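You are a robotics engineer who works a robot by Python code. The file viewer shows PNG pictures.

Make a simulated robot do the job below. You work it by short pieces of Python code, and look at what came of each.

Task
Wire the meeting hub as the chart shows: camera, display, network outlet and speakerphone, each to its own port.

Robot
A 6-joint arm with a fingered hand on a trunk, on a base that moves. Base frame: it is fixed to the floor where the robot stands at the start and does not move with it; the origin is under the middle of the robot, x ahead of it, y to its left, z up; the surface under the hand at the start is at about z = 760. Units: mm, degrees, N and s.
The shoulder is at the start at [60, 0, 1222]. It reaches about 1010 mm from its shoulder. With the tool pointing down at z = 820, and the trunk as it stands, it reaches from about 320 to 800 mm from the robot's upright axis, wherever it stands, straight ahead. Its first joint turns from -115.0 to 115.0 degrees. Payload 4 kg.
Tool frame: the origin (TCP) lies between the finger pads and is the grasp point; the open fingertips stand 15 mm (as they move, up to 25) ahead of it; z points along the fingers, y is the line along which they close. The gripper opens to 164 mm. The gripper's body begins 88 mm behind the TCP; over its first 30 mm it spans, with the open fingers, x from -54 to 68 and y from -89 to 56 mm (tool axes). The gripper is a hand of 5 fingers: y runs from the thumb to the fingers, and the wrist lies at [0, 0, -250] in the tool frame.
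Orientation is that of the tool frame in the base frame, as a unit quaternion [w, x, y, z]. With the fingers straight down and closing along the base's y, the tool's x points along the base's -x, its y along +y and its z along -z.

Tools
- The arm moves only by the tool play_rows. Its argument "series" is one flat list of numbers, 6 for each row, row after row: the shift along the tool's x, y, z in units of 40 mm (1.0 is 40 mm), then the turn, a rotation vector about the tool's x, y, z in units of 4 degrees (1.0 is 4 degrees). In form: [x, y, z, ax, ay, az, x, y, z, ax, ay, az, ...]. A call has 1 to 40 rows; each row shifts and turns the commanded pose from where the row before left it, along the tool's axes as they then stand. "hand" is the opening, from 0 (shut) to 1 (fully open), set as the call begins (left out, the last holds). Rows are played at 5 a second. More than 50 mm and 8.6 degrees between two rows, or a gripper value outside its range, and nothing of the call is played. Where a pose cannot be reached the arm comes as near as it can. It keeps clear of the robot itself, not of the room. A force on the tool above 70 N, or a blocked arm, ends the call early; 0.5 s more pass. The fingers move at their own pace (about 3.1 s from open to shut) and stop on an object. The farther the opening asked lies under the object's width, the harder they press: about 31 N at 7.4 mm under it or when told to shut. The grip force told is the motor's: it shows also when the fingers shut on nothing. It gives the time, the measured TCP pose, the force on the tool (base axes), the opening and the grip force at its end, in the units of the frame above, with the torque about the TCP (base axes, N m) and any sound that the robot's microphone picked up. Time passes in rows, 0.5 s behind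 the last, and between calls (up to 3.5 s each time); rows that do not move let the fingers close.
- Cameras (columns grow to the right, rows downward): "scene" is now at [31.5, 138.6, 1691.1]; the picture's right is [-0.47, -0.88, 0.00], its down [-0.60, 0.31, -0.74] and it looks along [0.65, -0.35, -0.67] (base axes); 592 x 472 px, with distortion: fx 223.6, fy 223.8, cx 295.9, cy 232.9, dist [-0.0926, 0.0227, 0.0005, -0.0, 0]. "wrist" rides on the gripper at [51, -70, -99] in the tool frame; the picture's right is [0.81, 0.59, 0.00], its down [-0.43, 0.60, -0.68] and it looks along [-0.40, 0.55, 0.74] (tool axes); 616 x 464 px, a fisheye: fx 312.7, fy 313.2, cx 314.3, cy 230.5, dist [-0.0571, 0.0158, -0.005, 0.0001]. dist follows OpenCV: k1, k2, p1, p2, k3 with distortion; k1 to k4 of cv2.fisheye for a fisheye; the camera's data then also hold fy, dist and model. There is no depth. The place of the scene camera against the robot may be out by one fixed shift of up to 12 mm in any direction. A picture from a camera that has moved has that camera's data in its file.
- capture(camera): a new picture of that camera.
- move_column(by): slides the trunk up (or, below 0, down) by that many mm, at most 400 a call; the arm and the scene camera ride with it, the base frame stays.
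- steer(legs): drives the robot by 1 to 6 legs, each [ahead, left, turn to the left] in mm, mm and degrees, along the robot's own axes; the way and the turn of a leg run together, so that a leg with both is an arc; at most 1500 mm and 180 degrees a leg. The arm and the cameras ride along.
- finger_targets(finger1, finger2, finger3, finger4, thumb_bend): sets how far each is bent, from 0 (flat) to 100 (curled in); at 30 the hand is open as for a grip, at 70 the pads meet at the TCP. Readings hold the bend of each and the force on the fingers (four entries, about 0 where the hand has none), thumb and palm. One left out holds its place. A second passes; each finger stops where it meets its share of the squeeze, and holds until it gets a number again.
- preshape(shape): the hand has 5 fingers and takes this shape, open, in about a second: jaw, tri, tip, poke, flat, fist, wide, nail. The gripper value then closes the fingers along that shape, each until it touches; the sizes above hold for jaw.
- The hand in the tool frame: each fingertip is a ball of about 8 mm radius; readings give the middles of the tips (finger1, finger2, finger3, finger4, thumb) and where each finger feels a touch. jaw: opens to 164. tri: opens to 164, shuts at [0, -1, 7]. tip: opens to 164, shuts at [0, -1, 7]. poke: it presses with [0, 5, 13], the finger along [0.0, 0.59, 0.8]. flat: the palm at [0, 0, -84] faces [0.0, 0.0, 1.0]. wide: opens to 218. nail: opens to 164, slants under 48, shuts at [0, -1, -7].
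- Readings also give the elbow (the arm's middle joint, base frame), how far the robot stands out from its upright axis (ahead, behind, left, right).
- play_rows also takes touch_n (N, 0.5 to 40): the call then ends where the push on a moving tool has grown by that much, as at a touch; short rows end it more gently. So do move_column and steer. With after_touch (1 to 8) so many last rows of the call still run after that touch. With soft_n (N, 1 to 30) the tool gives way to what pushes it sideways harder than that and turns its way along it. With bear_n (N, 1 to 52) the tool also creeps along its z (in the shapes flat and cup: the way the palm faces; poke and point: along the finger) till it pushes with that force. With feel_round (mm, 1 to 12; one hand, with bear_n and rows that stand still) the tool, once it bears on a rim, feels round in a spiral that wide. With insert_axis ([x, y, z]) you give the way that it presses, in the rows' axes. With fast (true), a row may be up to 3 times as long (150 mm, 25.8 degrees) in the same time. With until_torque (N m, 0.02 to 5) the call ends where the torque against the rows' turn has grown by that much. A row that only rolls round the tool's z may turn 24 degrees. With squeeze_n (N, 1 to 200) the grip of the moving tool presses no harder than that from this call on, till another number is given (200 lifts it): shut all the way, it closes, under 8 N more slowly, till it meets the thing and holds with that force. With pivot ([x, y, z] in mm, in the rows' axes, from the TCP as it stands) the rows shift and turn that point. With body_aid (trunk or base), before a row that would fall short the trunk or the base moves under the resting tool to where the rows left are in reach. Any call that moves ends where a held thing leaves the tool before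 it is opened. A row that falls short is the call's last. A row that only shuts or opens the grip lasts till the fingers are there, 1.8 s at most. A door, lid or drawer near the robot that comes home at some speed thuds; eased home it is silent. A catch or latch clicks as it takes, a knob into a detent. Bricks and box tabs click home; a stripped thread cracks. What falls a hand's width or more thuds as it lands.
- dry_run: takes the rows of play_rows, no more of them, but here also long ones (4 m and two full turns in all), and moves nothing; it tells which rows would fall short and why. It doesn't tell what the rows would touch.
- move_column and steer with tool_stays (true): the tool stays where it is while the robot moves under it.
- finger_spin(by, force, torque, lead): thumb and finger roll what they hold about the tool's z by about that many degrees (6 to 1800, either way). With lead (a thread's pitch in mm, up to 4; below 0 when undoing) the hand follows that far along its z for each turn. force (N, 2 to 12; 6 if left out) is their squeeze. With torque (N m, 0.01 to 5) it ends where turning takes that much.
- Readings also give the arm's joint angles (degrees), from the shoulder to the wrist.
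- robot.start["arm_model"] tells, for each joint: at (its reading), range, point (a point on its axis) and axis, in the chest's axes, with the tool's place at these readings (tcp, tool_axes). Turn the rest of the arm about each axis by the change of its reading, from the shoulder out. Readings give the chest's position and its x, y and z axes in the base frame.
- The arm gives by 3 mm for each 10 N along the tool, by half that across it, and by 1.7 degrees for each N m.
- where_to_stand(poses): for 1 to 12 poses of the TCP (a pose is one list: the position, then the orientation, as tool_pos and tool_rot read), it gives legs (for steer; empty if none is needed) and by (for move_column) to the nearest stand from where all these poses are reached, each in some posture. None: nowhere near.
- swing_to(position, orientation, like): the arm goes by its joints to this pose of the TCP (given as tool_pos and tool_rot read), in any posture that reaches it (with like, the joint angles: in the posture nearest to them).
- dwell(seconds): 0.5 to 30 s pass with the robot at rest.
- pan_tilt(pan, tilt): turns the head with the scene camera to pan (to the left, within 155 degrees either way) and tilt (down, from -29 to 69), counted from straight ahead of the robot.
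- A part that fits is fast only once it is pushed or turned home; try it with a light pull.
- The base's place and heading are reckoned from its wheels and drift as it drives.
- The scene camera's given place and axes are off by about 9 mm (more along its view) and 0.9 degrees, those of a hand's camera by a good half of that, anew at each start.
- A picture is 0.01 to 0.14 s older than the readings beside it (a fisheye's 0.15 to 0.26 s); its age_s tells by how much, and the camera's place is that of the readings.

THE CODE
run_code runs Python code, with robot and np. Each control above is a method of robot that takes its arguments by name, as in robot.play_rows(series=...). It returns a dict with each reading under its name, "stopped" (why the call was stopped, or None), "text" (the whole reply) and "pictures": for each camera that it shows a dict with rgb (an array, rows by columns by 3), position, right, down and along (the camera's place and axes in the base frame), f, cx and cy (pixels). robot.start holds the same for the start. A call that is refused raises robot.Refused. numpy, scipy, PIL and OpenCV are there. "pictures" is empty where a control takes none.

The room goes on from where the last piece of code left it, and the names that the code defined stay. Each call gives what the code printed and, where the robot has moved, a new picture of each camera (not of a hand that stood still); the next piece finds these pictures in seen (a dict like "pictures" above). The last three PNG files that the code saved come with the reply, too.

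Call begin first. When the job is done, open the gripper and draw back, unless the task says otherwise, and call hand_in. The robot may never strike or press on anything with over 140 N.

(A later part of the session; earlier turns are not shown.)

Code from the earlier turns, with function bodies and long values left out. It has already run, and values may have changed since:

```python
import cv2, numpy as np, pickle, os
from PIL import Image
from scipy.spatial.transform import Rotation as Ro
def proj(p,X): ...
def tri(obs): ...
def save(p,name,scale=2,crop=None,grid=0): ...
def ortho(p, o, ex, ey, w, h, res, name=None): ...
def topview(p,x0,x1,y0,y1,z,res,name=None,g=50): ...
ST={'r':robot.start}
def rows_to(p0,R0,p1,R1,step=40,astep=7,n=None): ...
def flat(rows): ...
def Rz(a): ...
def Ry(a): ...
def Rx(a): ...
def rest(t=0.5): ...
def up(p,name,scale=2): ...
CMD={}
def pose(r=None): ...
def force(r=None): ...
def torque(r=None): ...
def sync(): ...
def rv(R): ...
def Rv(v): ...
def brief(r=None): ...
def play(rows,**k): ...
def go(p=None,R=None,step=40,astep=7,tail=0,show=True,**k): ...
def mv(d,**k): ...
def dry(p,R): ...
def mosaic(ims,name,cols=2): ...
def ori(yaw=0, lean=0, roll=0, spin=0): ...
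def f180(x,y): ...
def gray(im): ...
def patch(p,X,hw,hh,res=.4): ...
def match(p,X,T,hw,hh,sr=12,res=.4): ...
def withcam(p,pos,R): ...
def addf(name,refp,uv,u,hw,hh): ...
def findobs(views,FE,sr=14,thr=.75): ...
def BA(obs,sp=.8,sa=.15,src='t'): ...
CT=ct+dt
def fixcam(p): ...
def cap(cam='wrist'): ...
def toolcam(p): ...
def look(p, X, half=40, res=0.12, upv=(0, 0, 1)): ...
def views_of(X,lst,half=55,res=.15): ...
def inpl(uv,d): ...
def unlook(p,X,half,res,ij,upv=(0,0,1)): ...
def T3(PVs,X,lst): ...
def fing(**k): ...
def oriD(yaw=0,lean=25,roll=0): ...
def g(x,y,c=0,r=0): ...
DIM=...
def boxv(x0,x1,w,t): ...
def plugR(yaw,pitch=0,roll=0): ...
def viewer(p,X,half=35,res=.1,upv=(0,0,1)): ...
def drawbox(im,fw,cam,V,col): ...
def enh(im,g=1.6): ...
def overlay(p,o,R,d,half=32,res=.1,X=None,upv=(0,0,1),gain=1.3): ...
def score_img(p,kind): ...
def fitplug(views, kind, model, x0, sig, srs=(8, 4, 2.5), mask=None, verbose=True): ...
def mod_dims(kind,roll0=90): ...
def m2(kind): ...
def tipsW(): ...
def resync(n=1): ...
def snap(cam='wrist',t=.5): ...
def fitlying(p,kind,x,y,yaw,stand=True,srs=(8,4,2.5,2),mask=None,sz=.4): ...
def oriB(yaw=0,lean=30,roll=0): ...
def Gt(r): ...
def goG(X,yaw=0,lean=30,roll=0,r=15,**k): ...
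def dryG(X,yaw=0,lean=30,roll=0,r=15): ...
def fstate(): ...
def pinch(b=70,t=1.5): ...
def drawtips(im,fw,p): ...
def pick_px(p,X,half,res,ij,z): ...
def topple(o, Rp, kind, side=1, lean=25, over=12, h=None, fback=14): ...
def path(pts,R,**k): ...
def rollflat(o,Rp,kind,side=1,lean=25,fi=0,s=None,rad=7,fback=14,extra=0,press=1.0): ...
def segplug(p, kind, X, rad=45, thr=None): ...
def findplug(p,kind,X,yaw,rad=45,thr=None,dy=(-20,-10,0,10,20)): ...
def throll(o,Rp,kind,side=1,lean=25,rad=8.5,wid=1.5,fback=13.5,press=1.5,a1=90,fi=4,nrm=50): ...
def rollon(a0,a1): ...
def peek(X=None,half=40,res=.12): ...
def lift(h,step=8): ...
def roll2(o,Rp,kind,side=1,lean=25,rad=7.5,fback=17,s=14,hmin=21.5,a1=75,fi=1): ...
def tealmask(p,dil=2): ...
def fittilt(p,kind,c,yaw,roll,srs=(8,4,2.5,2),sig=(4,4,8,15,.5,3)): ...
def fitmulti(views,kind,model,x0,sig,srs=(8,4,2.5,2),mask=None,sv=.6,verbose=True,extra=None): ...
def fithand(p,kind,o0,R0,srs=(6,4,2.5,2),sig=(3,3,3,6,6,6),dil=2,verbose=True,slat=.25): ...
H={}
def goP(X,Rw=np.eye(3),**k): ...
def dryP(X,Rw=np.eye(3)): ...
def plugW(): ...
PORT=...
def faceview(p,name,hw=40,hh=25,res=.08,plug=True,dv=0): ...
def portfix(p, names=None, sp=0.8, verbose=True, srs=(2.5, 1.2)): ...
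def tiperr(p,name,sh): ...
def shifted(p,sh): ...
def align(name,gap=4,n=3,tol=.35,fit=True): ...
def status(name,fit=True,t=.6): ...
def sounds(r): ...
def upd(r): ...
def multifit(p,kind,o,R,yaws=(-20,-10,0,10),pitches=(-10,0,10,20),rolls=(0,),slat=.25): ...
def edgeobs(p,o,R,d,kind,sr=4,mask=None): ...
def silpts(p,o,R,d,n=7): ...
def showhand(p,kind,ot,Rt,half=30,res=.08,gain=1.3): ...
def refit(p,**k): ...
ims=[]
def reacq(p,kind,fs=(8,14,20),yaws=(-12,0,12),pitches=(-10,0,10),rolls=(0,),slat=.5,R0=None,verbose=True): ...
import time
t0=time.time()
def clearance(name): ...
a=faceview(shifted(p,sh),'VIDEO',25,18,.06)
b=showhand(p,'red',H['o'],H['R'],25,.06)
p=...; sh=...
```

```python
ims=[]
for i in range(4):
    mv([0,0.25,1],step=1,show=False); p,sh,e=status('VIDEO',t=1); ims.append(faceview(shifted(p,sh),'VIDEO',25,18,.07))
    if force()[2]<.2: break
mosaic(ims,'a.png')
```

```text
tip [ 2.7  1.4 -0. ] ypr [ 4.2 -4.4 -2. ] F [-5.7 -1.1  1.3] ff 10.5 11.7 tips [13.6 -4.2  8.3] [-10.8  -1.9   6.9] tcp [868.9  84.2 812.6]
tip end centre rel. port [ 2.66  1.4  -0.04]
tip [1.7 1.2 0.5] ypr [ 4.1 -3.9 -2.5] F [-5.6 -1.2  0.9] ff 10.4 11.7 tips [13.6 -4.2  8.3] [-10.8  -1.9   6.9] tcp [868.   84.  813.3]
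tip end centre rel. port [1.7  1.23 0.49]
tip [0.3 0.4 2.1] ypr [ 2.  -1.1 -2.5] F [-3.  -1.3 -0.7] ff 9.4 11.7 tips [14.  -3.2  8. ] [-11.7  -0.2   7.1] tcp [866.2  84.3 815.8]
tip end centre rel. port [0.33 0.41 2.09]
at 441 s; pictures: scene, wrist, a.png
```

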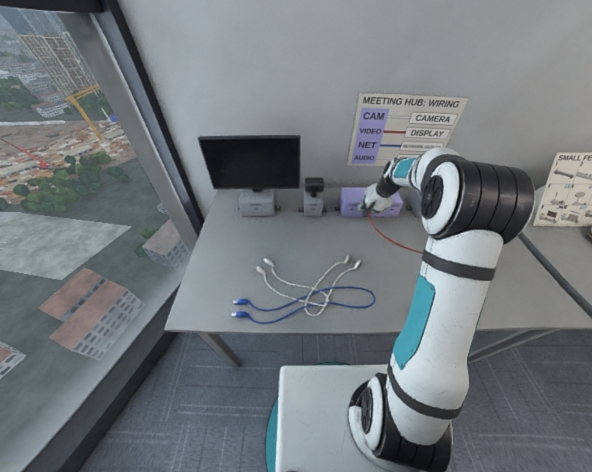

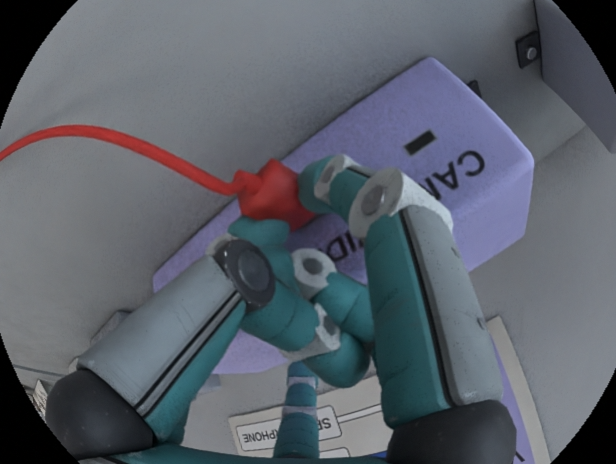

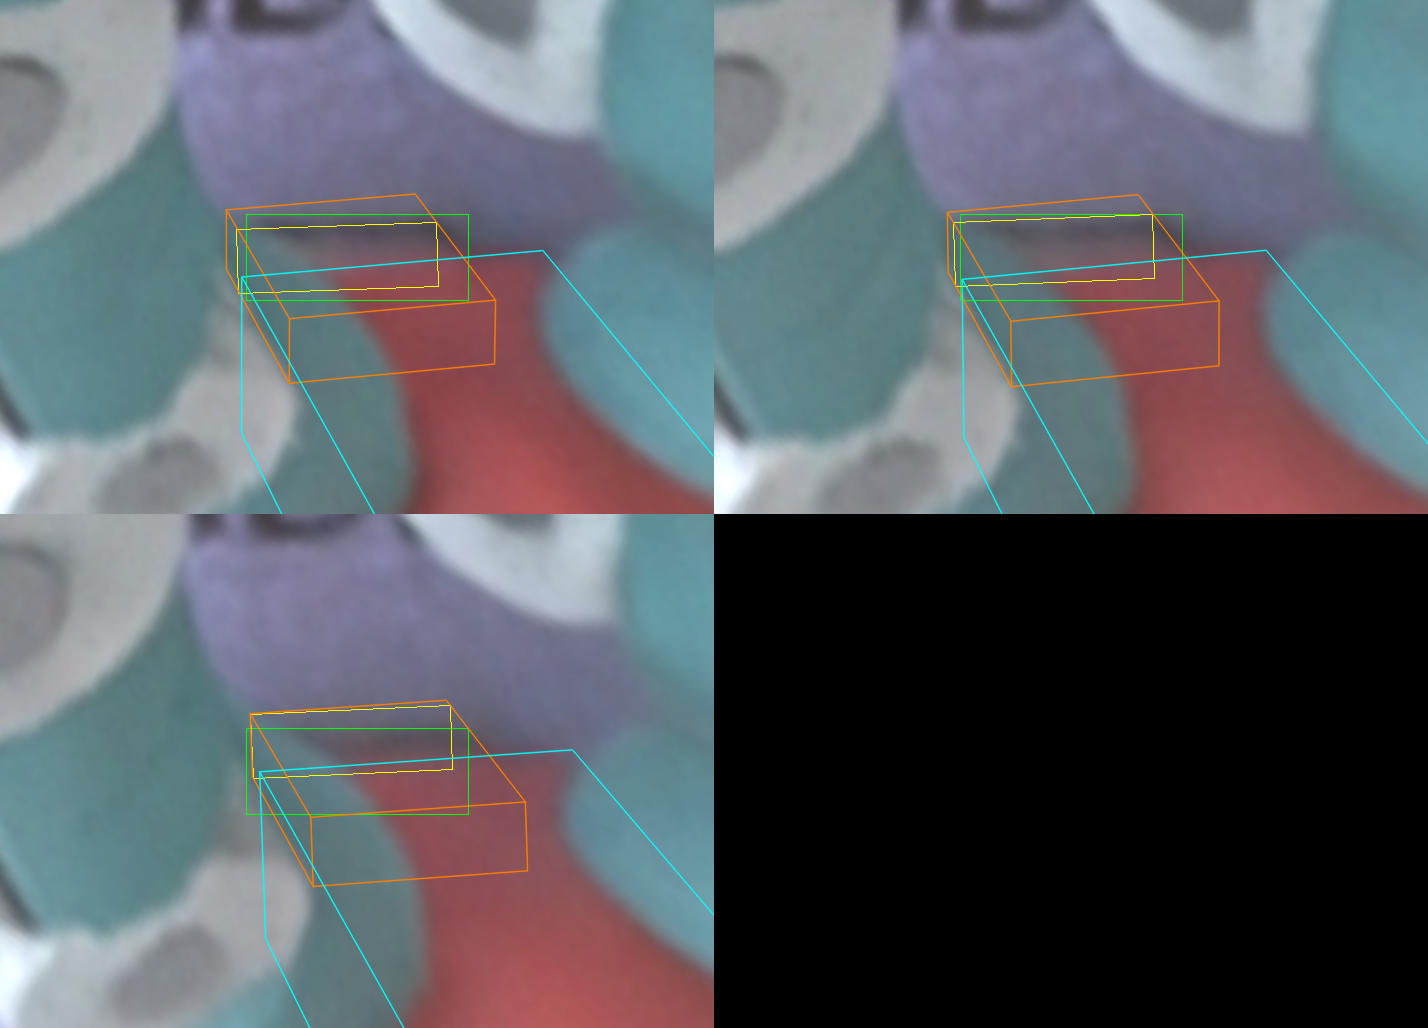

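```python
def status(name,fit=True,t=.6,show=True):
    r=rest(t); p=cap()
    if fit: refit(p,verbose=False,srs=(4,2.5,2),sig=(2,1,1,3,3,3))
    others=[k for k in PORT if k!=name and k not in DONE and abs(PORT[k][1]-PORT[name][1])<120]
    sh=portfix(p,names=others,verbose=False) if others else np.zeros(3); e,R=tiperr(p,name,sh); tp=np.array(r['fingertips'])
    g=((tp[0]+tp[3])/2-H['o'])@H['R']
    if show: print('tip',e.round(1),'ypr',Ro.from_matrix(R).as_euler('ZYX',degrees=True).round(1),'F',force().round(1),'ff',r['finger forces'][0],r['finger forces'][3],'grip at',g.round(1),'sep',np.linalg.norm(tp[0]-tp[3]).round(1),'tcp',(p['tp']-sh).round(1))
    return p,sh,e
DONE=set()
def press(name,Fg=6,n=8,maxstep=1.5,gl=.45):
    for i in range(n):
        F=force(); d=np.array([np.clip((Fg+F[0])/1.8,-1,maxstep),np.clip(F[1]*gl,-1,1),np.clip(F[2]*gl,-1,1)])
        mv(d,step=1,show=False); p,sh,e=status(name,t=1)
        if ST['r']['finger forces'][0]<1: break
    return p,sh,e
p,sh,e=press('VIDEO',7,8)
mosaic([faceview(shifted(p,sh),'VIDEO',25,18,.06),showhand(p,'red',H['o'],H['R'],25,.06)],'a.png')
```

```text
tip [0.1 0.4 2.2] ypr [ 3.3 -2.7 -1. ] F [-6.2 -1.3  1.2] ff 10.5 11.5 grip at [-7.5 -1.2  1.8] sep 25.8 tcp [866.7  84.  815.9]
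tip [4.5 0.7 2. ] ypr [ 5.8 -2.1 -2.1] F [-6.2 -0.6  0.9] ff 11.0 11.3 grip at [-7.6 -0.7  1.7] sep 26.7 tcp [871.4  83.6 815.9]
tip [4.3 0.7 1.8] ypr [ 5.7 -1.3 -2.1] F [-6.  -0.5  0.8] ff 10.9 11.4 grip at [-7.5 -0.9  1.6] sep 26.7 tcp [871.4  83.5 815.9]
tip [1.5 0.7 1.9] ypr [ 7.2 -0.3 -2.9] F [-6.9 -1.2  1.3] ff 10.9 11.6 grip at [-7.4 -0.8  1.9] sep 26.7 tcp [868.8  83.2 816.5]
tip [1.6 0.7 2. ] ypr [ 8.   0.4 -2.7] F [-7.  -1.1  1.2] ff 10.9 11.8 grip at [-6.9 -0.6  1.5] sep 27.0 tcp [869.4  83.1 816.9]
tip [1.8 0.8 1.5] ypr [ 8.8  1.8 -3.5] F [-6.   0.4  0.2] ff 11.2 11.1 grip at [-7.  -0.9  1.5] sep 27.0 tcp [869.6  82.7 816.9]
tip [1.9 0.7 1.5] ypr [ 8.8  1.8 -3.4] F [-6.3  0.3 -0.1] ff 11.1 11.1 grip at [-7.  -0.8  1.5] sep 27.0 tcp [869.6  82.7 816.8]
tip [1.6 0.6 2.1] ypr [ 8.2  2.  -2.3] F [-7.6 -0.2  0.4] ff 11.3 11.6 grip at [-6.2 -0.9  1.4] sep 27.0 tcp [870.1  82.7 817.3]
tip end centre rel. port [1.57 0.6  2.12]
at 453 s; pictures: scene, wrist, a.png
```

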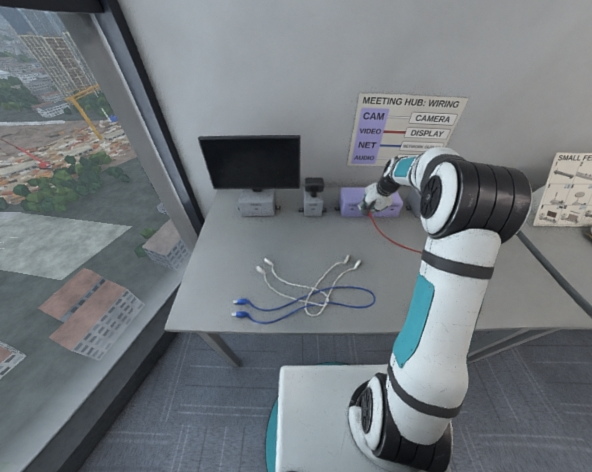

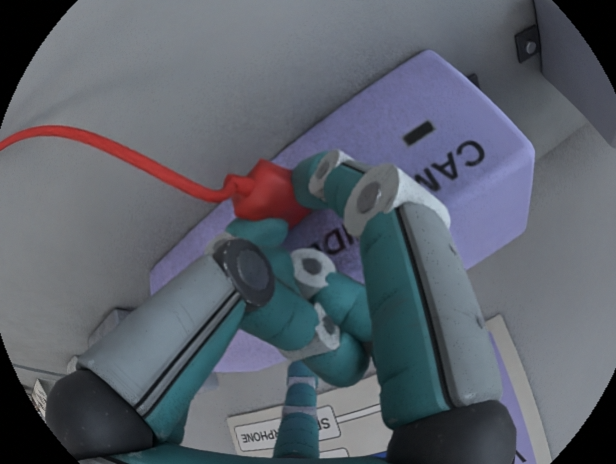

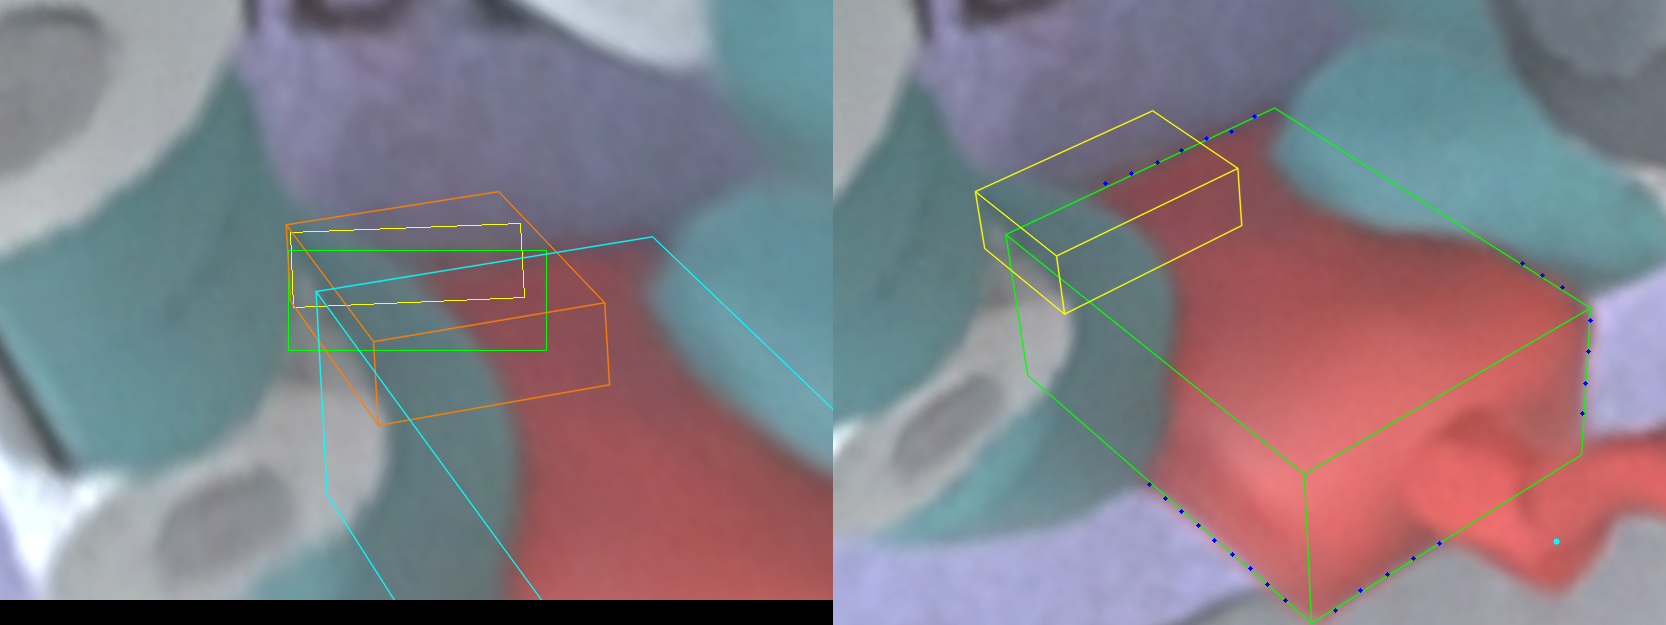

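```python
for i in range(4):
    mv([0,1,0],step=1,show=False); p,sh,e=status('VIDEO',t=1)
    ang=Ro.from_matrix(p['tR']@H['R']).as_euler('ZYX',degrees=True)
    if ang[0]<0: break
mosaic([faceview(shifted(p,sh),'VIDEO',25,18,.06),showhand(p,'red',H['o'],H['R'],25,.06)],'a.png'); fstate()
```

```text
tip [1.  0.6 2.2] ypr [ 7.1  2.8 -1.7] F [-6.5 -2.1  0.3] ff 9.9 11.8 grip at [-6.1 -0.7  1.4] sep 27.0 tcp [869.6  83.2 817.6]
tip [1.4 0.8 2. ] ypr [ 6.   4.1 -1.4] F [-6.2 -2.9 -0.3] ff 9.0 12.0 grip at [-6.6 -0.9  2.3] sep 26.4 tcp [869.5  83.8 817.9]
tip [1.4 0.7 1.9] ypr [ 5.4  4.4 -1.9] F [-6.  -2.8 -0.4] ff 9.1 11.8 grip at [-6.6 -0.9  2.3] sep 26.4 tcp [869.4  83.9 817.9]
tip [2.5 0.9 1.3] ypr [1.8 4.2 0.3] F [-6.  -3.4  0. ] ff 8.7 12.1 grip at [-7.3  0.   2.5] sep 26.1 tcp [870.3  85.1 817.3]
tip end centre rel. port [2.52 0.88 1.3 ]
tips [14.2 -4.   6.9] [-11.9  -3.3   7. ] sep 26.1 bend [66.0, 92.0, 1.0, 68.0, 100.0] ff [8.7, 0.0, 0.0, 12.1, 0.1, 0.1] touch [[11.2, -4.4, 7.0], None, None, [-10.2, -3.1, 8.4], None]
at 458 s; pictures: scene, wrist, a.png
```

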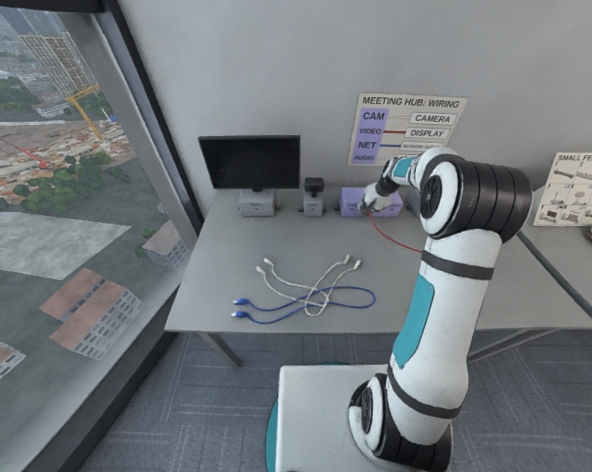

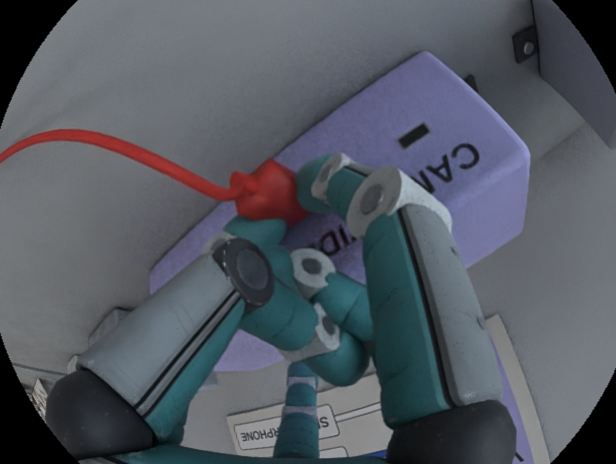

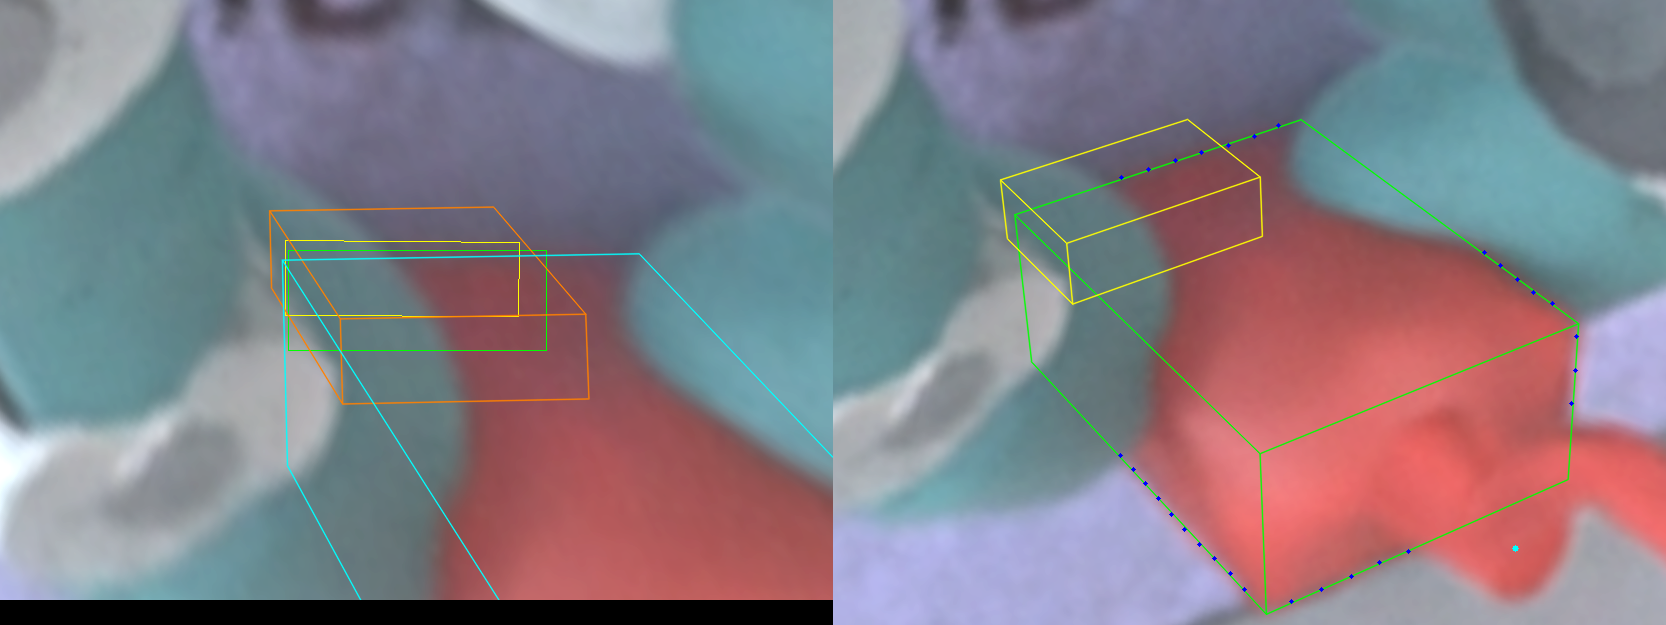

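```python
def rotP(v,c=None,**k):
    # rotate the hand about a world point (default: grip centre)
    t=np.array(ST['r']['fingertips']); 
    if c is None: c=CMD['p']+CMD['R']@((t[0]+t[3])/2)
    Q=Rv(v); return go(c+Q@(CMD['p']-c),Q@CMD['R'],astep=1,show=False,**k)
rotP([0,0,-4]); mv([0,-1,-.7],step=1,show=False); p,sh,e=status('VIDEO',t=1)
rotP([0,0,-3]); mv([0,-.7,-.5],step=1,show=False); p,sh,e=status('VIDEO',t=1)
for i in range(3):
    mv([1,0,0],step=1,show=False); p,sh,e=status('VIDEO',t=1)
    if force()[0]<-9: break
mosaic([faceview(shifted(p,sh),'VIDEO',25,18,.06),showhand(p,'red',H['o'],H['R'],25,.06)],'a.png'); fstate()
```

```text
tip [2.6 1.2 1.2] ypr [0.2 3.9 0.8] F [-6.5 -1.8  1. ] ff 9.8 11.4 grip at [-6.9 -0.1  2.2] sep 26.0 tcp [870.9  85.7 817.1]
tip [3.3 0.8 0.7] ypr [-0.9  2.9 -0.1] F [-6.2 -0.1  0.9] ff 10.1 10.4 grip at [-6.8 -0.5  1.9] sep 25.4 tcp [871.4  85.9 816.2]
tip [3.  0.7 0.8] ypr [-1.4  2.7 -0.5] F [-8.1 -0.5  1.4] ff 10.4 11.1 grip at [-7.3 -0.6  2.2] sep 24.5 tcp [871.6  86.  816.5]
tip [4.2 0.6 0.3] ypr [ 0.3  0.1 -0.6] F [-9.3  0.2  2.2] ff 11.4 10.9 grip at [-6.9 -0.1  1.9] sep 25.4 tcp [873.1  85.4 815.3]
tip end centre rel. port [4.17 0.59 0.28]
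tips [13.2 -6.7  7.1] [-12.   -3.3   7.3] sep 25.4 bend [66.0, 92.0, 1.0, 67.0, 100.0] ff [11.4, 0.0, 0.0, 10.9, 0.0, 0.0] touch [[11.8, -6.7, 7.0], None, None, [-9.2, -2.1, 6.8], None]
at 467 s; pictures: scene, wrist, a.png
```

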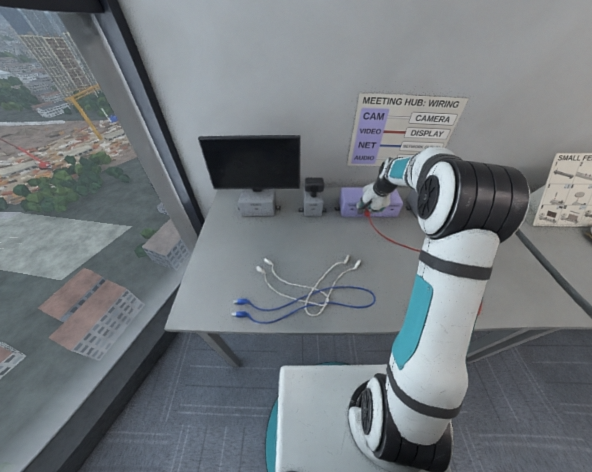

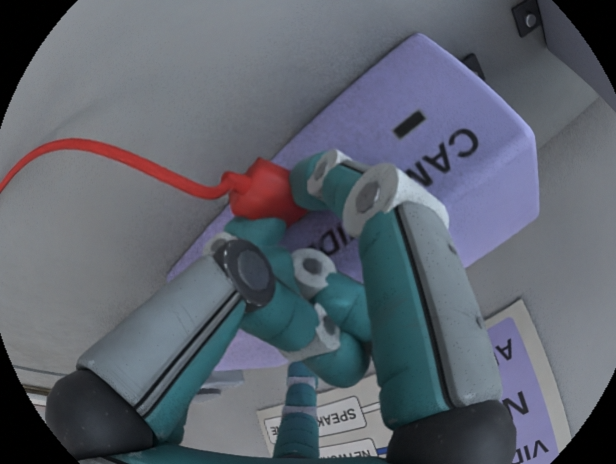

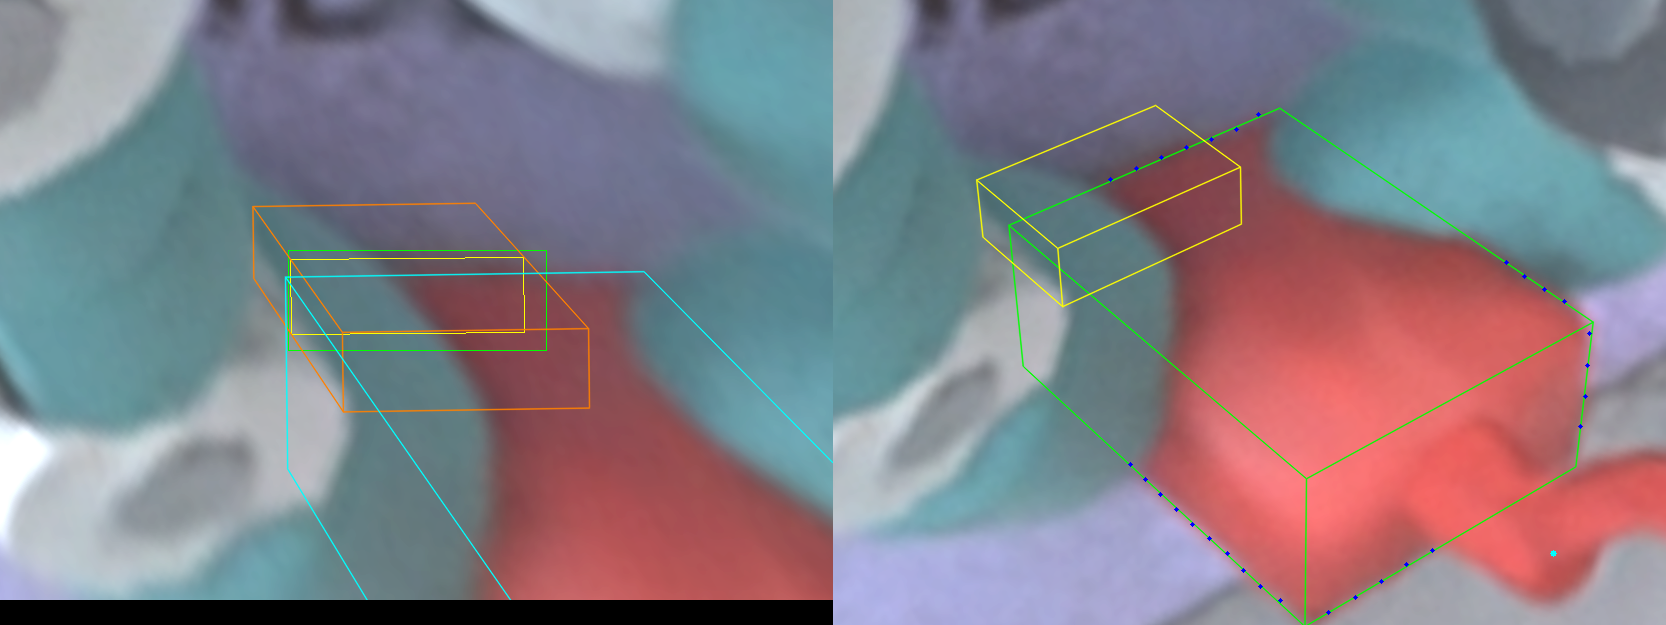

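```python
def depth(e): return e[0]+1.4*e[2]
for i in range(6):
    mv([1,0,.25],step=1,show=False); p,sh,e=status('VIDEO',t=1); print('    depth',depth(e).round(1),ST['r']['touch'][0],ST['r']['touch'][3],'torque',torque().round(2))
    if force()[0]<-13.5: break
mosaic([faceview(shifted(p,sh),'VIDEO',25,18,.06),showhand(p,'red',H['o'],H['R'],25,.06)],'a.png'); fstate()
```

```text
tip [3.9 0.8 0.6] ypr [ 1.   1.2 -0.4] F [-10.2  -0.7   2.4] ff 11.3 11.6 grip at [-6.5 -0.1  1.9] sep 25.4 tcp [873.3  85.4 815.8]
    depth 4.7 [11.3, -5.4, 7.0] [-9.5, -2.7, 7.1] torque [-0.01  0.09  0.01]
tip [ 4.3  1.  -0.1] ypr [ 1.5  3.5 -1.5] F [-10.7  -0.8   2.2] ff 11.3 11.9 grip at [-6.2 -0.2  2.1] sep 25.4 tcp [874.1  85.4 816. ]
    depth 4.2 [11.1, -6.5, 6.7] [-10.0, -4.1, 7.8] torque [-0.01  0.08  0.03]
tip [ 4.6  0.7 -0.1] ypr [ 1.8  4.  -3. ] F [-11.7  -1.1   2.4] ff 11.3 11.8 grip at [-6.4 -0.4  2.5] sep 26.9 tcp [874.7  85.2 816.5]
    depth 4.5 [11.0, -7.2, 7.5] [-9.6, -4.3, 8.5] torque [0.04 0.09 0.  ]
tip [4.9 0.5 1.4] ypr [ 2.9  3.2 -3.2] F [-9.7 -0.9  2.3] ff 10.7 11.0 grip at [-6.5 -0.1  2.6] sep 26.9 tcp [874.9  85.1 817.9]
    depth 6.9 [10.1, -6.2, 7.6] [-10.8, -2.7, 7.6] torque [0.02 0.12 0.02]
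   SOUND ['heard: snap']
tip [6.  0.6 1.3] ypr [ 2.3  3.6 -2.6] F [-11.2  -0.5   2. ] ff 11.6 13.0 grip at [-6.  -0.6  2.2] sep 27.1 tcp [876.4  84.9 817.7]
    depth 7.7 [11.3, -8.7, 7.5] [-11.0, -3.2, 9.7] torque [-0.01  0.16  0.02]
tip [6.  0.6 1.3] ypr [ 1.6  4.4 -1. ] F [-12.2  -0.4   2.3] ff 12.1 13.9 grip at [-5.6  0.1  2.8] sep 25.4 tcp [877.   84.9 818.5]
    depth 7.9 [11.3, -7.9, 8.7] [-11.0, -4.3, 10.7] torque [ 0.    0.13 -0.04]
tip end centre rel. port [6.04 0.61 1.33]
tips [13.5 -7.5  7.1] [-11.6  -3.6   7.2] sep 25.4 bend [66.0, 92.0, 1.0, 67.0, 100.0] ff [12.1, 0.0, 0.0, 13.9, 0.0, 0.0] touch [[11.3, -7.9, 8.7], None, None, [-11.0, -4.3, 10.7], None]
at 477 s; pictures: scene, wrist, a.png
```

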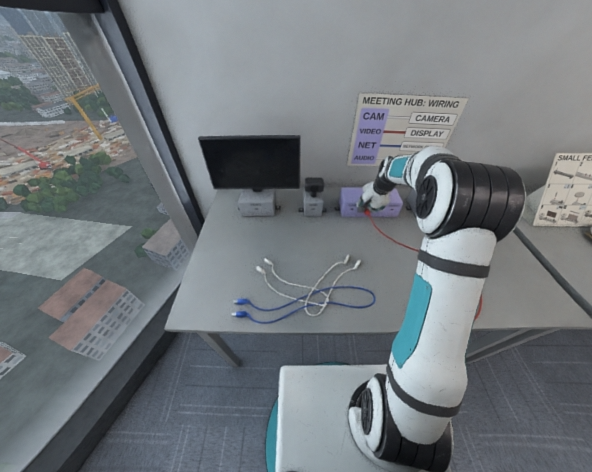

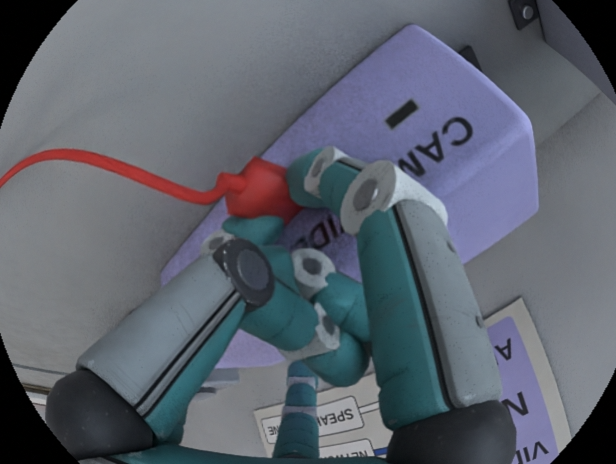

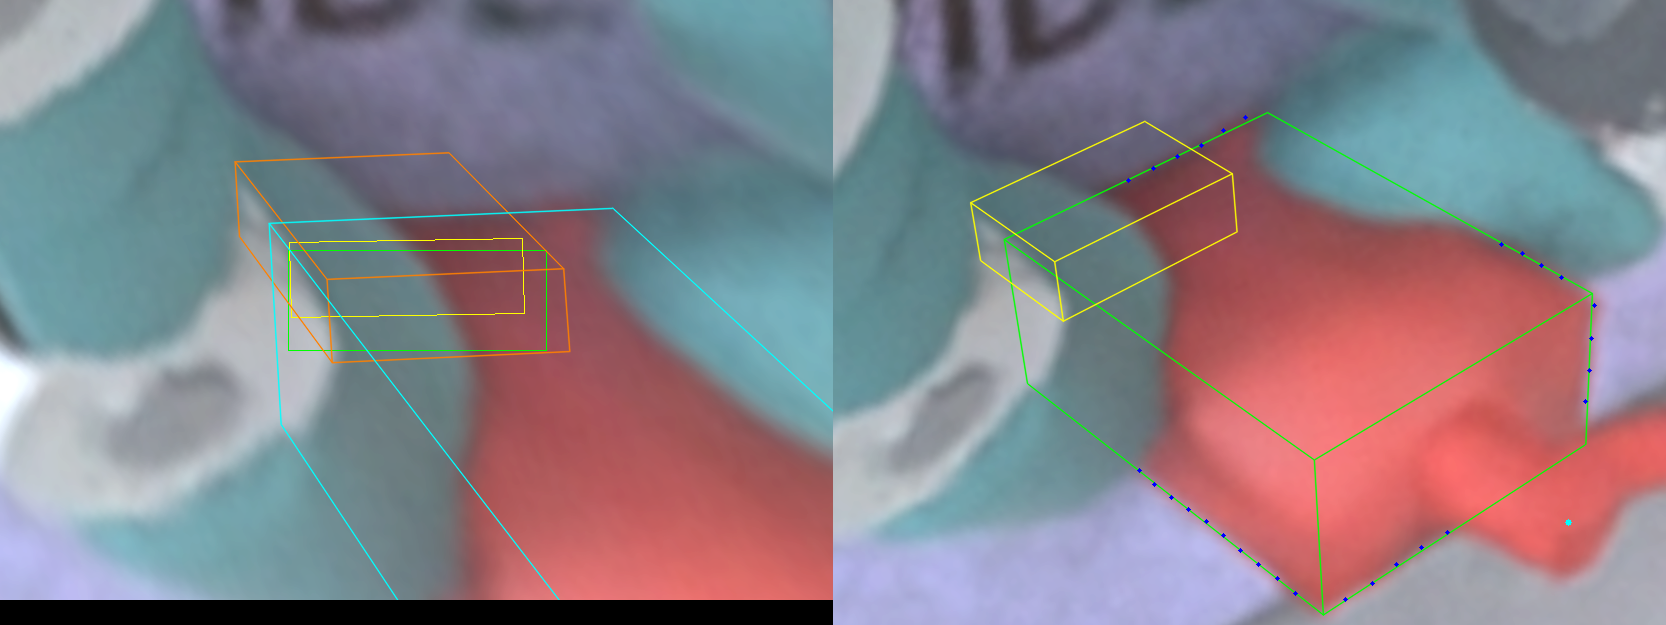

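```python
for i in range(12):
    F=force(); mv([-1.2,np.clip(F[1]*.3,-.5,.5),np.clip(F[2]*.3,-.5,.5)],step=1,show=False); p,sh,e=status('VIDEO',t=.8); print('    depth',depth(e).round(1))
    if force()[0]>2.5: break
mv([1.2,0,0],step=1,show=False); rest(); print(force())
fing(finger1=60,finger4=60); rest(1.5); fstate()
mv([-8,0,8],step=3,show=False); mv([-30,0,35],step=8)
p=snap()
```

```text
tip [6.1 0.8 1.4] ypr [ 2.2  3.9 -1.5] F [-10.3  -0.1   0.8] ff 11.6 12.2 grip at [-6.4 -0.3  2.7] sep 26.2 tcp [876.5  85.  818.4]
    depth 8.2
tip [6.6 0.7 0.8] ypr [ 1.8  4.9 -1.6] F [-7.8  1.2 -0.3] ff 11.1 10.9 grip at [-6.7 -0.7  2.7] sep 25.5 tcp [876.4  84.8 817.7]
    depth 7.6
tip [6.7 1.1 0.7] ypr [ 2.2  5.1 -1.1] F [-5.9 -0.8 -0.4] ff 9.1 10.5 grip at [-5.8 -0.3  2.6] sep 24.7 tcp [875.7  85.2 817.2]
    depth 7.7
tip [6.1 1.  1.4] ypr [ 2.4  4.7 -0.5] F [-4.4 -0.4 -1.3] ff 9.1 10.0 grip at [-7.  -0.6  2.6] sep 26.0 tcp [874.2  85.4 817.6]
    depth 8.0
tip [6.5 0.8 1. ] ypr [ 1.7  5.1 -2.6] F [-2.8 -0.5 -1.1] ff 9.0 10.1 grip at [-7.  -0.4  2.9] sep 25.1 tcp [873.8  85.5 817. ]
    depth 7.9
tip [7.  1.1 0.7] ypr [ 2.1  5.  -1.5] F [-2.7  0.2 -2.5] ff 9.3 10.1 grip at [-7.1 -0.1  2.2] sep 27.3 tcp [874.1  85.4 816.5]
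    depth 8.0
tip [7.  1.3 0.5] ypr [ 2.6  5.1 -0.7] F [-1.   1.4 -3. ] ff 9.9 9.7 grip at [-6.5 -0.2  3. ] sep 25.6 tcp [874.   85.2 816.3]
    depth 7.7
tip [7.7 1.1 0. ] ypr [ 1.6  5.  -1.2] F [ 0.2  0.1 -2. ] ff 8.8 9.5 grip at [-7.2  0.   2.2] sep 25.6 tcp [873.8  85.4 815.2]
    depth 7.8
tip [ 8.   0.8 -0.2] ypr [ 1.1  4.7 -1.1] F [ 2.   1.  -1.9] ff 9.8 9.2 grip at [-7.1 -0.6  2.3] sep 25.7 tcp [872.8  85.3 814.4]
    depth 7.8
tip [7.  0.9 0.4] ypr [ 0.8  4.8 -1.5] F [ 3.5 -0.1 -2.6] ff 8.4 9.4 grip at [-7.6 -0.5  2. ] sep 25.9 tcp [870.9  85.7 815.1]
    depth 7.6
[ 3.48 -0.24 -2.4 ]
tips [27.3 -8.5  6.5] [-27.2  -8.5   7.5] sep 54.5 bend [60.0, 92.0, 1.0, 60.0, 100.0] ff [0.1, 0.0, 0.0, 0.0, 0.0, 0.1] touch None
t 497.3 pos [832.8  84.4 859.9] dcmd [ 0.5 -1.7  0.2] [-0.1 -0.4 -0.1] F [-0.4 -0.2  0.9] w 56.3 J [12 21  0 99 10 38 -9]  []
at 498 s; pictures: scene, wrist
```

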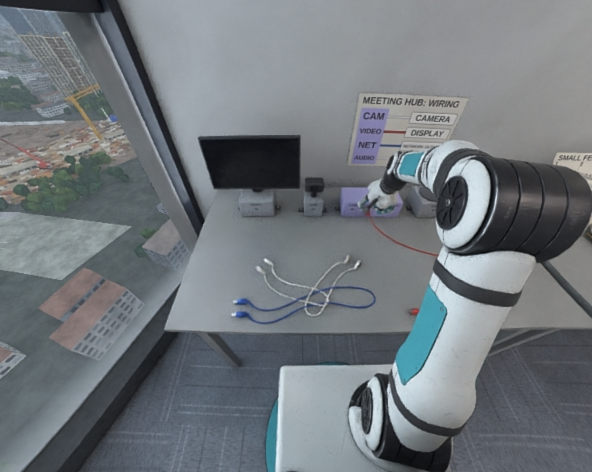

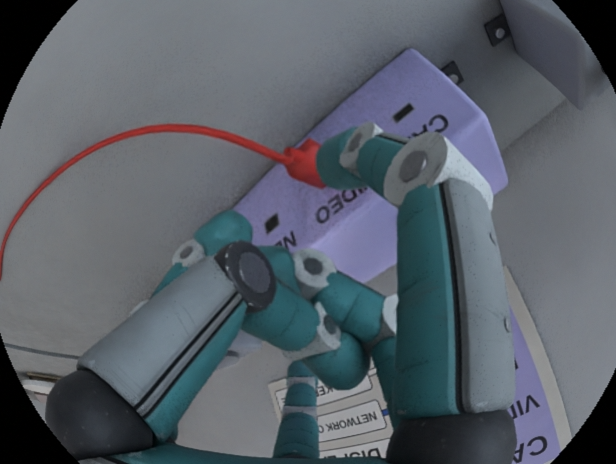

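```python
mv([0,0,30],show=False)
fing(finger2=77,finger1=40,finger4=40); rest(1.5)
def camgo(C,R,**k): return go(np.array(C,float)-R@CT,R,**k)
def inspect(name,kind,side=1):
    X=PORT[name]; out=[]
    R=ori(-90*side,-10,0,-54+0)
    C=X+[-12,side*60,152]
    t=dry(C-R@CT,R)
    if 'every row' not in t: print(t); return None
    camgo(C,R,show=False,step=20); p=snap(); return p
R=ori(-70,-10,0,-54); C=PORT['VIDEO']+[-14,55,160]; print(dry(C-R@CT,R),C-R@CT)
go(C-R@CT+[-20,0,10],R,step=20); camgo(C,R,step=10,touch_n=3); p=snap()
sh=portfix(p,names=['CAM','NET','AUDIO'])
d=DIM['red']; m=lambda q:[(PORT['VIDEO']+sh+[q[0],q[1],q[2]],plugR(q[3],q[4],q[5]),d)]
q,_=fitmulti([p],'red',m,[-1,0,0,0,0,0],[3,.3,.3,3,3,3],srs=(5,3,2),sv=.01,mask=tealmask(p))
mosaic([overlay(p,*m(q)[0],35,.08,upv=(1,0,0)),enh(viewer(p,PORT['VIDEO']-[12,0,0],35,.08,(1,0,0))[0],1.3)],'a.png')
```

```text
would fall short: row 4 (row 4: joint 5 at its end (1 is at the shoulder); short by 5.0 mm and 3.0 degrees; the last pose is in reach with the trunk moved by 100.0 mm; with body_aid the robot looks for a place from which the rows are in reach)
 [883.96  79.17 861.22]
t 502.7 pos [862.3  79.5 870.4] dcmd [-1.7  0.3 -0.8] [-0.7 -1.5  1.4] F [ 0.7 -0.4  0.9] w 79.9 J [12 43  0 60  8 81 18]  []
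t 504.2 pos [880.5  81.3 859.2] dcmd [-3.5  2.1 -2. ] [-0.8 -2.5  0.8] F [0.6 0.4 0.3] w 80.0 J [12 46  0 56  8 81 19]  []
no port edges
n [[57]] med px 0.17 x [-0.97 -0.7   0.36  1.43 -3.5   1.46] sd [0.06 0.13 0.27 0.36 0.7  1.76]
at 505 s; pictures: scene, wrist, a.png
```

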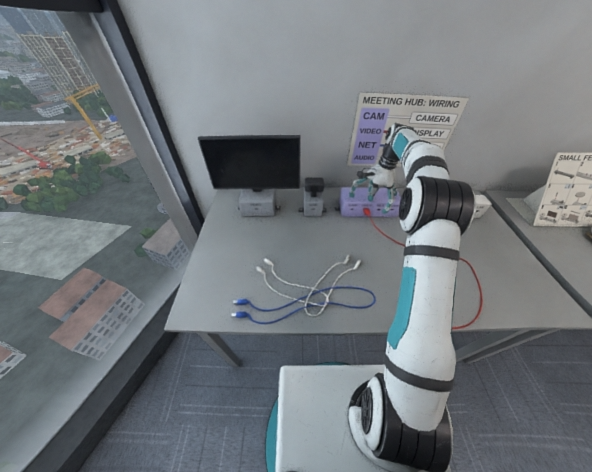

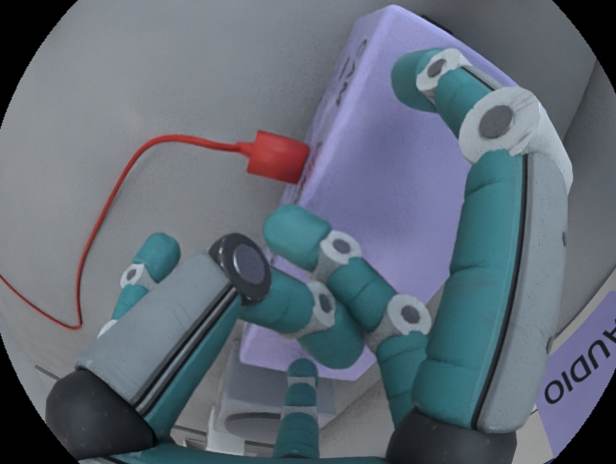

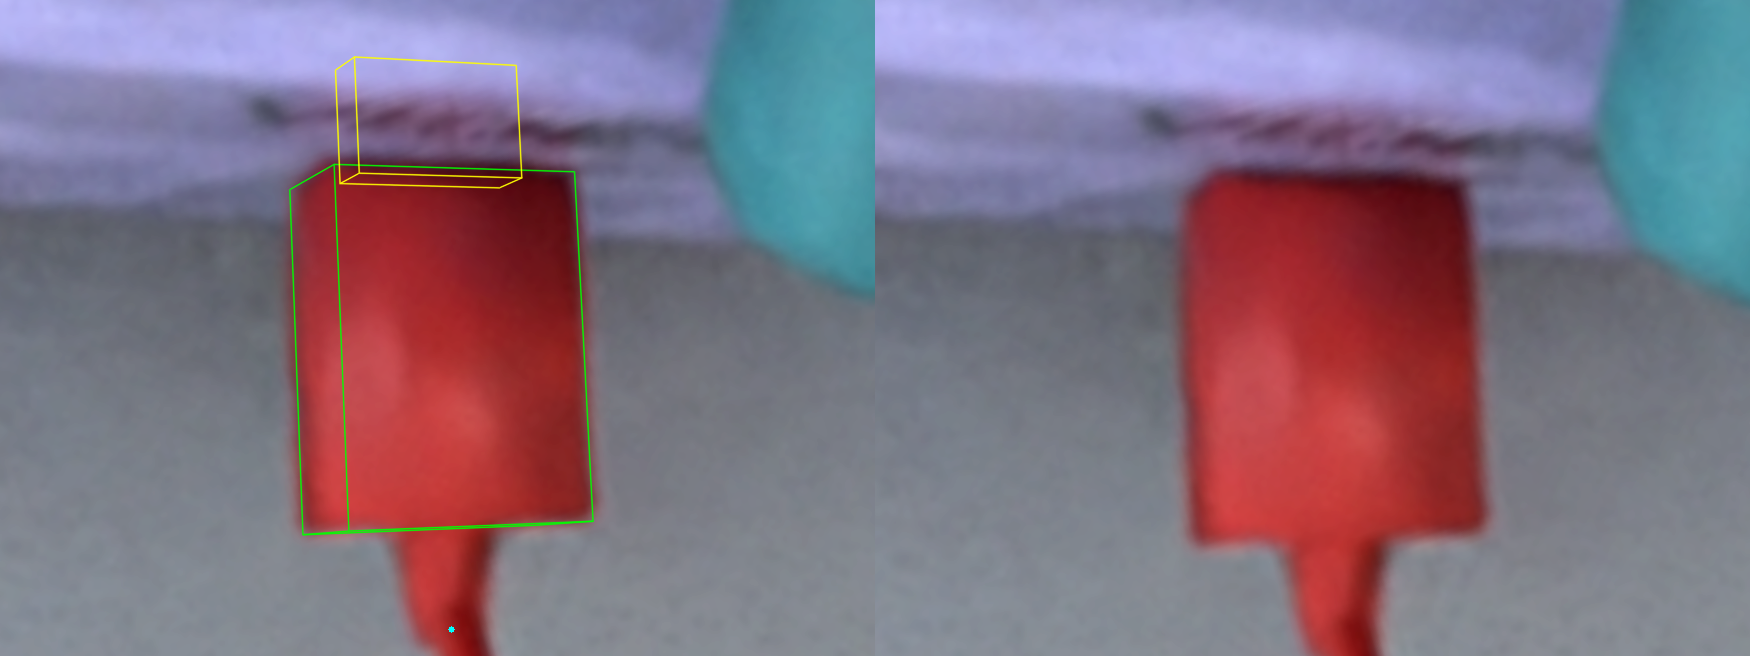

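```python
def ok(t):
    if 'every row' not in t: raise RuntimeError(t)
_go=go
def go(p=None,R=None,check=True,**k):
    p_=CMD['p'] if p is None else np.array(p,float); R_=CMD['R'] if R is None else R
    if check and (np.linalg.norm(p_-CMD['p'])>25 or np.linalg.norm(rv(R_@CMD['R'].T))>8): ok(dry(p_,R_))
    return _go(p,R,**k)
sync()
mv([-50,0,0],show=False,check=False); sync()
X=PORT['VIDEO']
fing(finger2=88,finger1=60,finger4=60)
goG(X+[-45,0,50],0,25,r=17,show=False); goG(X+[-25,0,22],0,25,r=17,step=8,show=False)
p=snap(); sh=portfix(p,names=['CAM','NET','AUDIO'])
goG(X+sh+[-20,0,1],0,25,r=17,step=3,touch_n=2)
pinch(76,2); print(force())
p=snap(); a=reacq(p,'red',fs=(14,20),yaws=(-5,5),pitches=(-5,5))
p,sh,e=status('VIDEO'); print('    depth',depth(e).round(1))
for i in range(10):
    F=force(); mv([1.3,np.clip(F[1]*.3,-.7,.7),np.clip(F[2]*.3,-.7,.7)],step=1,show=False); p,sh,e=status('VIDEO',t=.8); print('    depth',depth(e).round(1))
    if force()[0]<-13: break
mosaic([a,showhand(p,'red',H['o'],H['R'])],'h.png')
```

```text
port shift [1.25 1.33 1.29] sd [0.63 0.26 0.48] {('CAM', 'h'): 10, ('CAM', 'v'): 1} med 0.11
t 513.1 pos [866.2  89.1 813.9] dcmd [-0.3  1.2 -1.6] [-0.2 -0.1 -0.3] F [-0.8  0.   0.3] w 52.3 J [ 10  28   0  96   8  31 -16]  []
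tips [15.1 -3.8  5.9] [-16.8  -4.4   8.3] sep 32.0 bend [66.0, 87.0, 1.0, 64.0, 99.0] ff [6.9, 0.0, 0.0, 7.6, 0.0, 0.1] touch [[8.6, -4.5, 7.6], None, None, [-12.6, -4.5, 8.7], None]
[-3.29 -0.56 -0.12]
599 21 ypr [ 6.4  3.7 32.3] tips [-15.9  14.1  -9.3] [-19.  -14.1   5.6]
589 20 ypr [10.4  1.5 17.5] tips [-14.6  15.5  -3.1] [-20.  -15.2   4. ]
553 20 ypr [ 4.9  5.5 24.7] tips [-16.5  15.1  -6.2] [-18.7 -14.8   4.8]
n [[26]] med px 0.12 x [-0.15  0.22  0.14  0.66 -0.22  0.5 ] sd [0.4  0.54 0.13 0.55 0.39 2.01]
 tips in plug frame [-15.62  13.91  -9.51] [-18.92 -14.07   5.65] world yaw,pitch(down+),roll [ 6.72  3.23 32.99] front [881.37  89.18 803.82]
tip [ 7.1  4.1 -0.3] ypr [ 6.8  3.2 32.7] F [-3.1 -0.6  0. ] ff 6.9 7.6 grip at [-17.2  -0.1  -1.9] sep 32.0 tcp [864.7  89.4 812.3]
    depth 6.7
tip [7.2 3.1 0.7] ypr [ 6.2  1.8 32. ] F [-3.7  0.5  0.2] ff 7.5 7.4 grip at [-16.3  -0.   -2.2] sep 32.0 tcp [865.7  89.  812.4]
    depth 8.2
tip [ 6.7  3.6 -0.2] ypr [ 6.9  2.2 32.5] F [-5.  -0.3 -0. ] ff 7.6 8.0 grip at [-16.4  -0.2  -3.1] sep 32.3 tcp [865.9  89.1 812.1]
    depth 6.5
tip [ 6.7  4.  -0.5] ypr [ 9.8  3.1 31.6] F [-6.8  0.4  0. ] ff 8.7 8.0 grip at [-15.9  -0.1  -3. ] sep 31.5 tcp [866.5  88.6 812.2]
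    depth 6.0
tip [ 6.5  4.4 -0.1] ypr [10.9  2.1 31. ] F [-8.4 -0.4 -0.2] ff 8.3 8.9 grip at [-16.6  -0.1  -3.4] sep 31.8 tcp [866.8  89.2 812.5]
    depth 6.3
tip [6.2 4.1 0.1] ypr [10.5  3.1 31.1] F [-9.1  0.1  0. ] ff 8.7 8.7 grip at [-16.1   0.1  -3.7] sep 31.6 tcp [867.4  88.8 812.8]
    depth 6.4
tip [6.7 3.9 0.7] ypr [10.5  1.4 31.5] F [-10.    0.6   0.1] ff 9.0 8.6 grip at [-15.3  -0.1  -3.5] sep 31.6 tcp [868.8  88.5 812.6]
    depth 7.7
tip [8.8 4.3 0.2] ypr [12.   1.8 29.6] F [-10.5  -0.9   0.2] ff 8.3 9.2 grip at [-17.5  -0.   -3.5] sep 31.5 tcp [870.   88.7 812.8]
    depth 9.1
tip [10.   4.   0.1] ypr [12.2  1.7 30.3] F [-10.9  -1.   -0.1] ff 8.1 9.1 grip at [-16.3   0.2  -3.7] sep 31.5 tcp [872.4  88.9 812.6]
    depth 10.2
tip [10.6  3.3  0.6] ypr [12.3  0.7 32.2] F [-10.7   0.5  -0. ] ff 8.6 8.2 grip at [-15.2   0.2  -3.9] sep 31.5 tcp [874.1  88.7 812.6]
    depth 11.5
tip [12.2  3.1  0.3] ypr [12.6  1.  35.5] F [-12.5  -0.6   0.8] ff 7.9 8.8 grip at [-14.6  -0.   -4.6] sep 31.5 tcp [876.2  88.8 811.8]
    depth 12.6
at 532 s; pictures: scene, wrist, h.png
```

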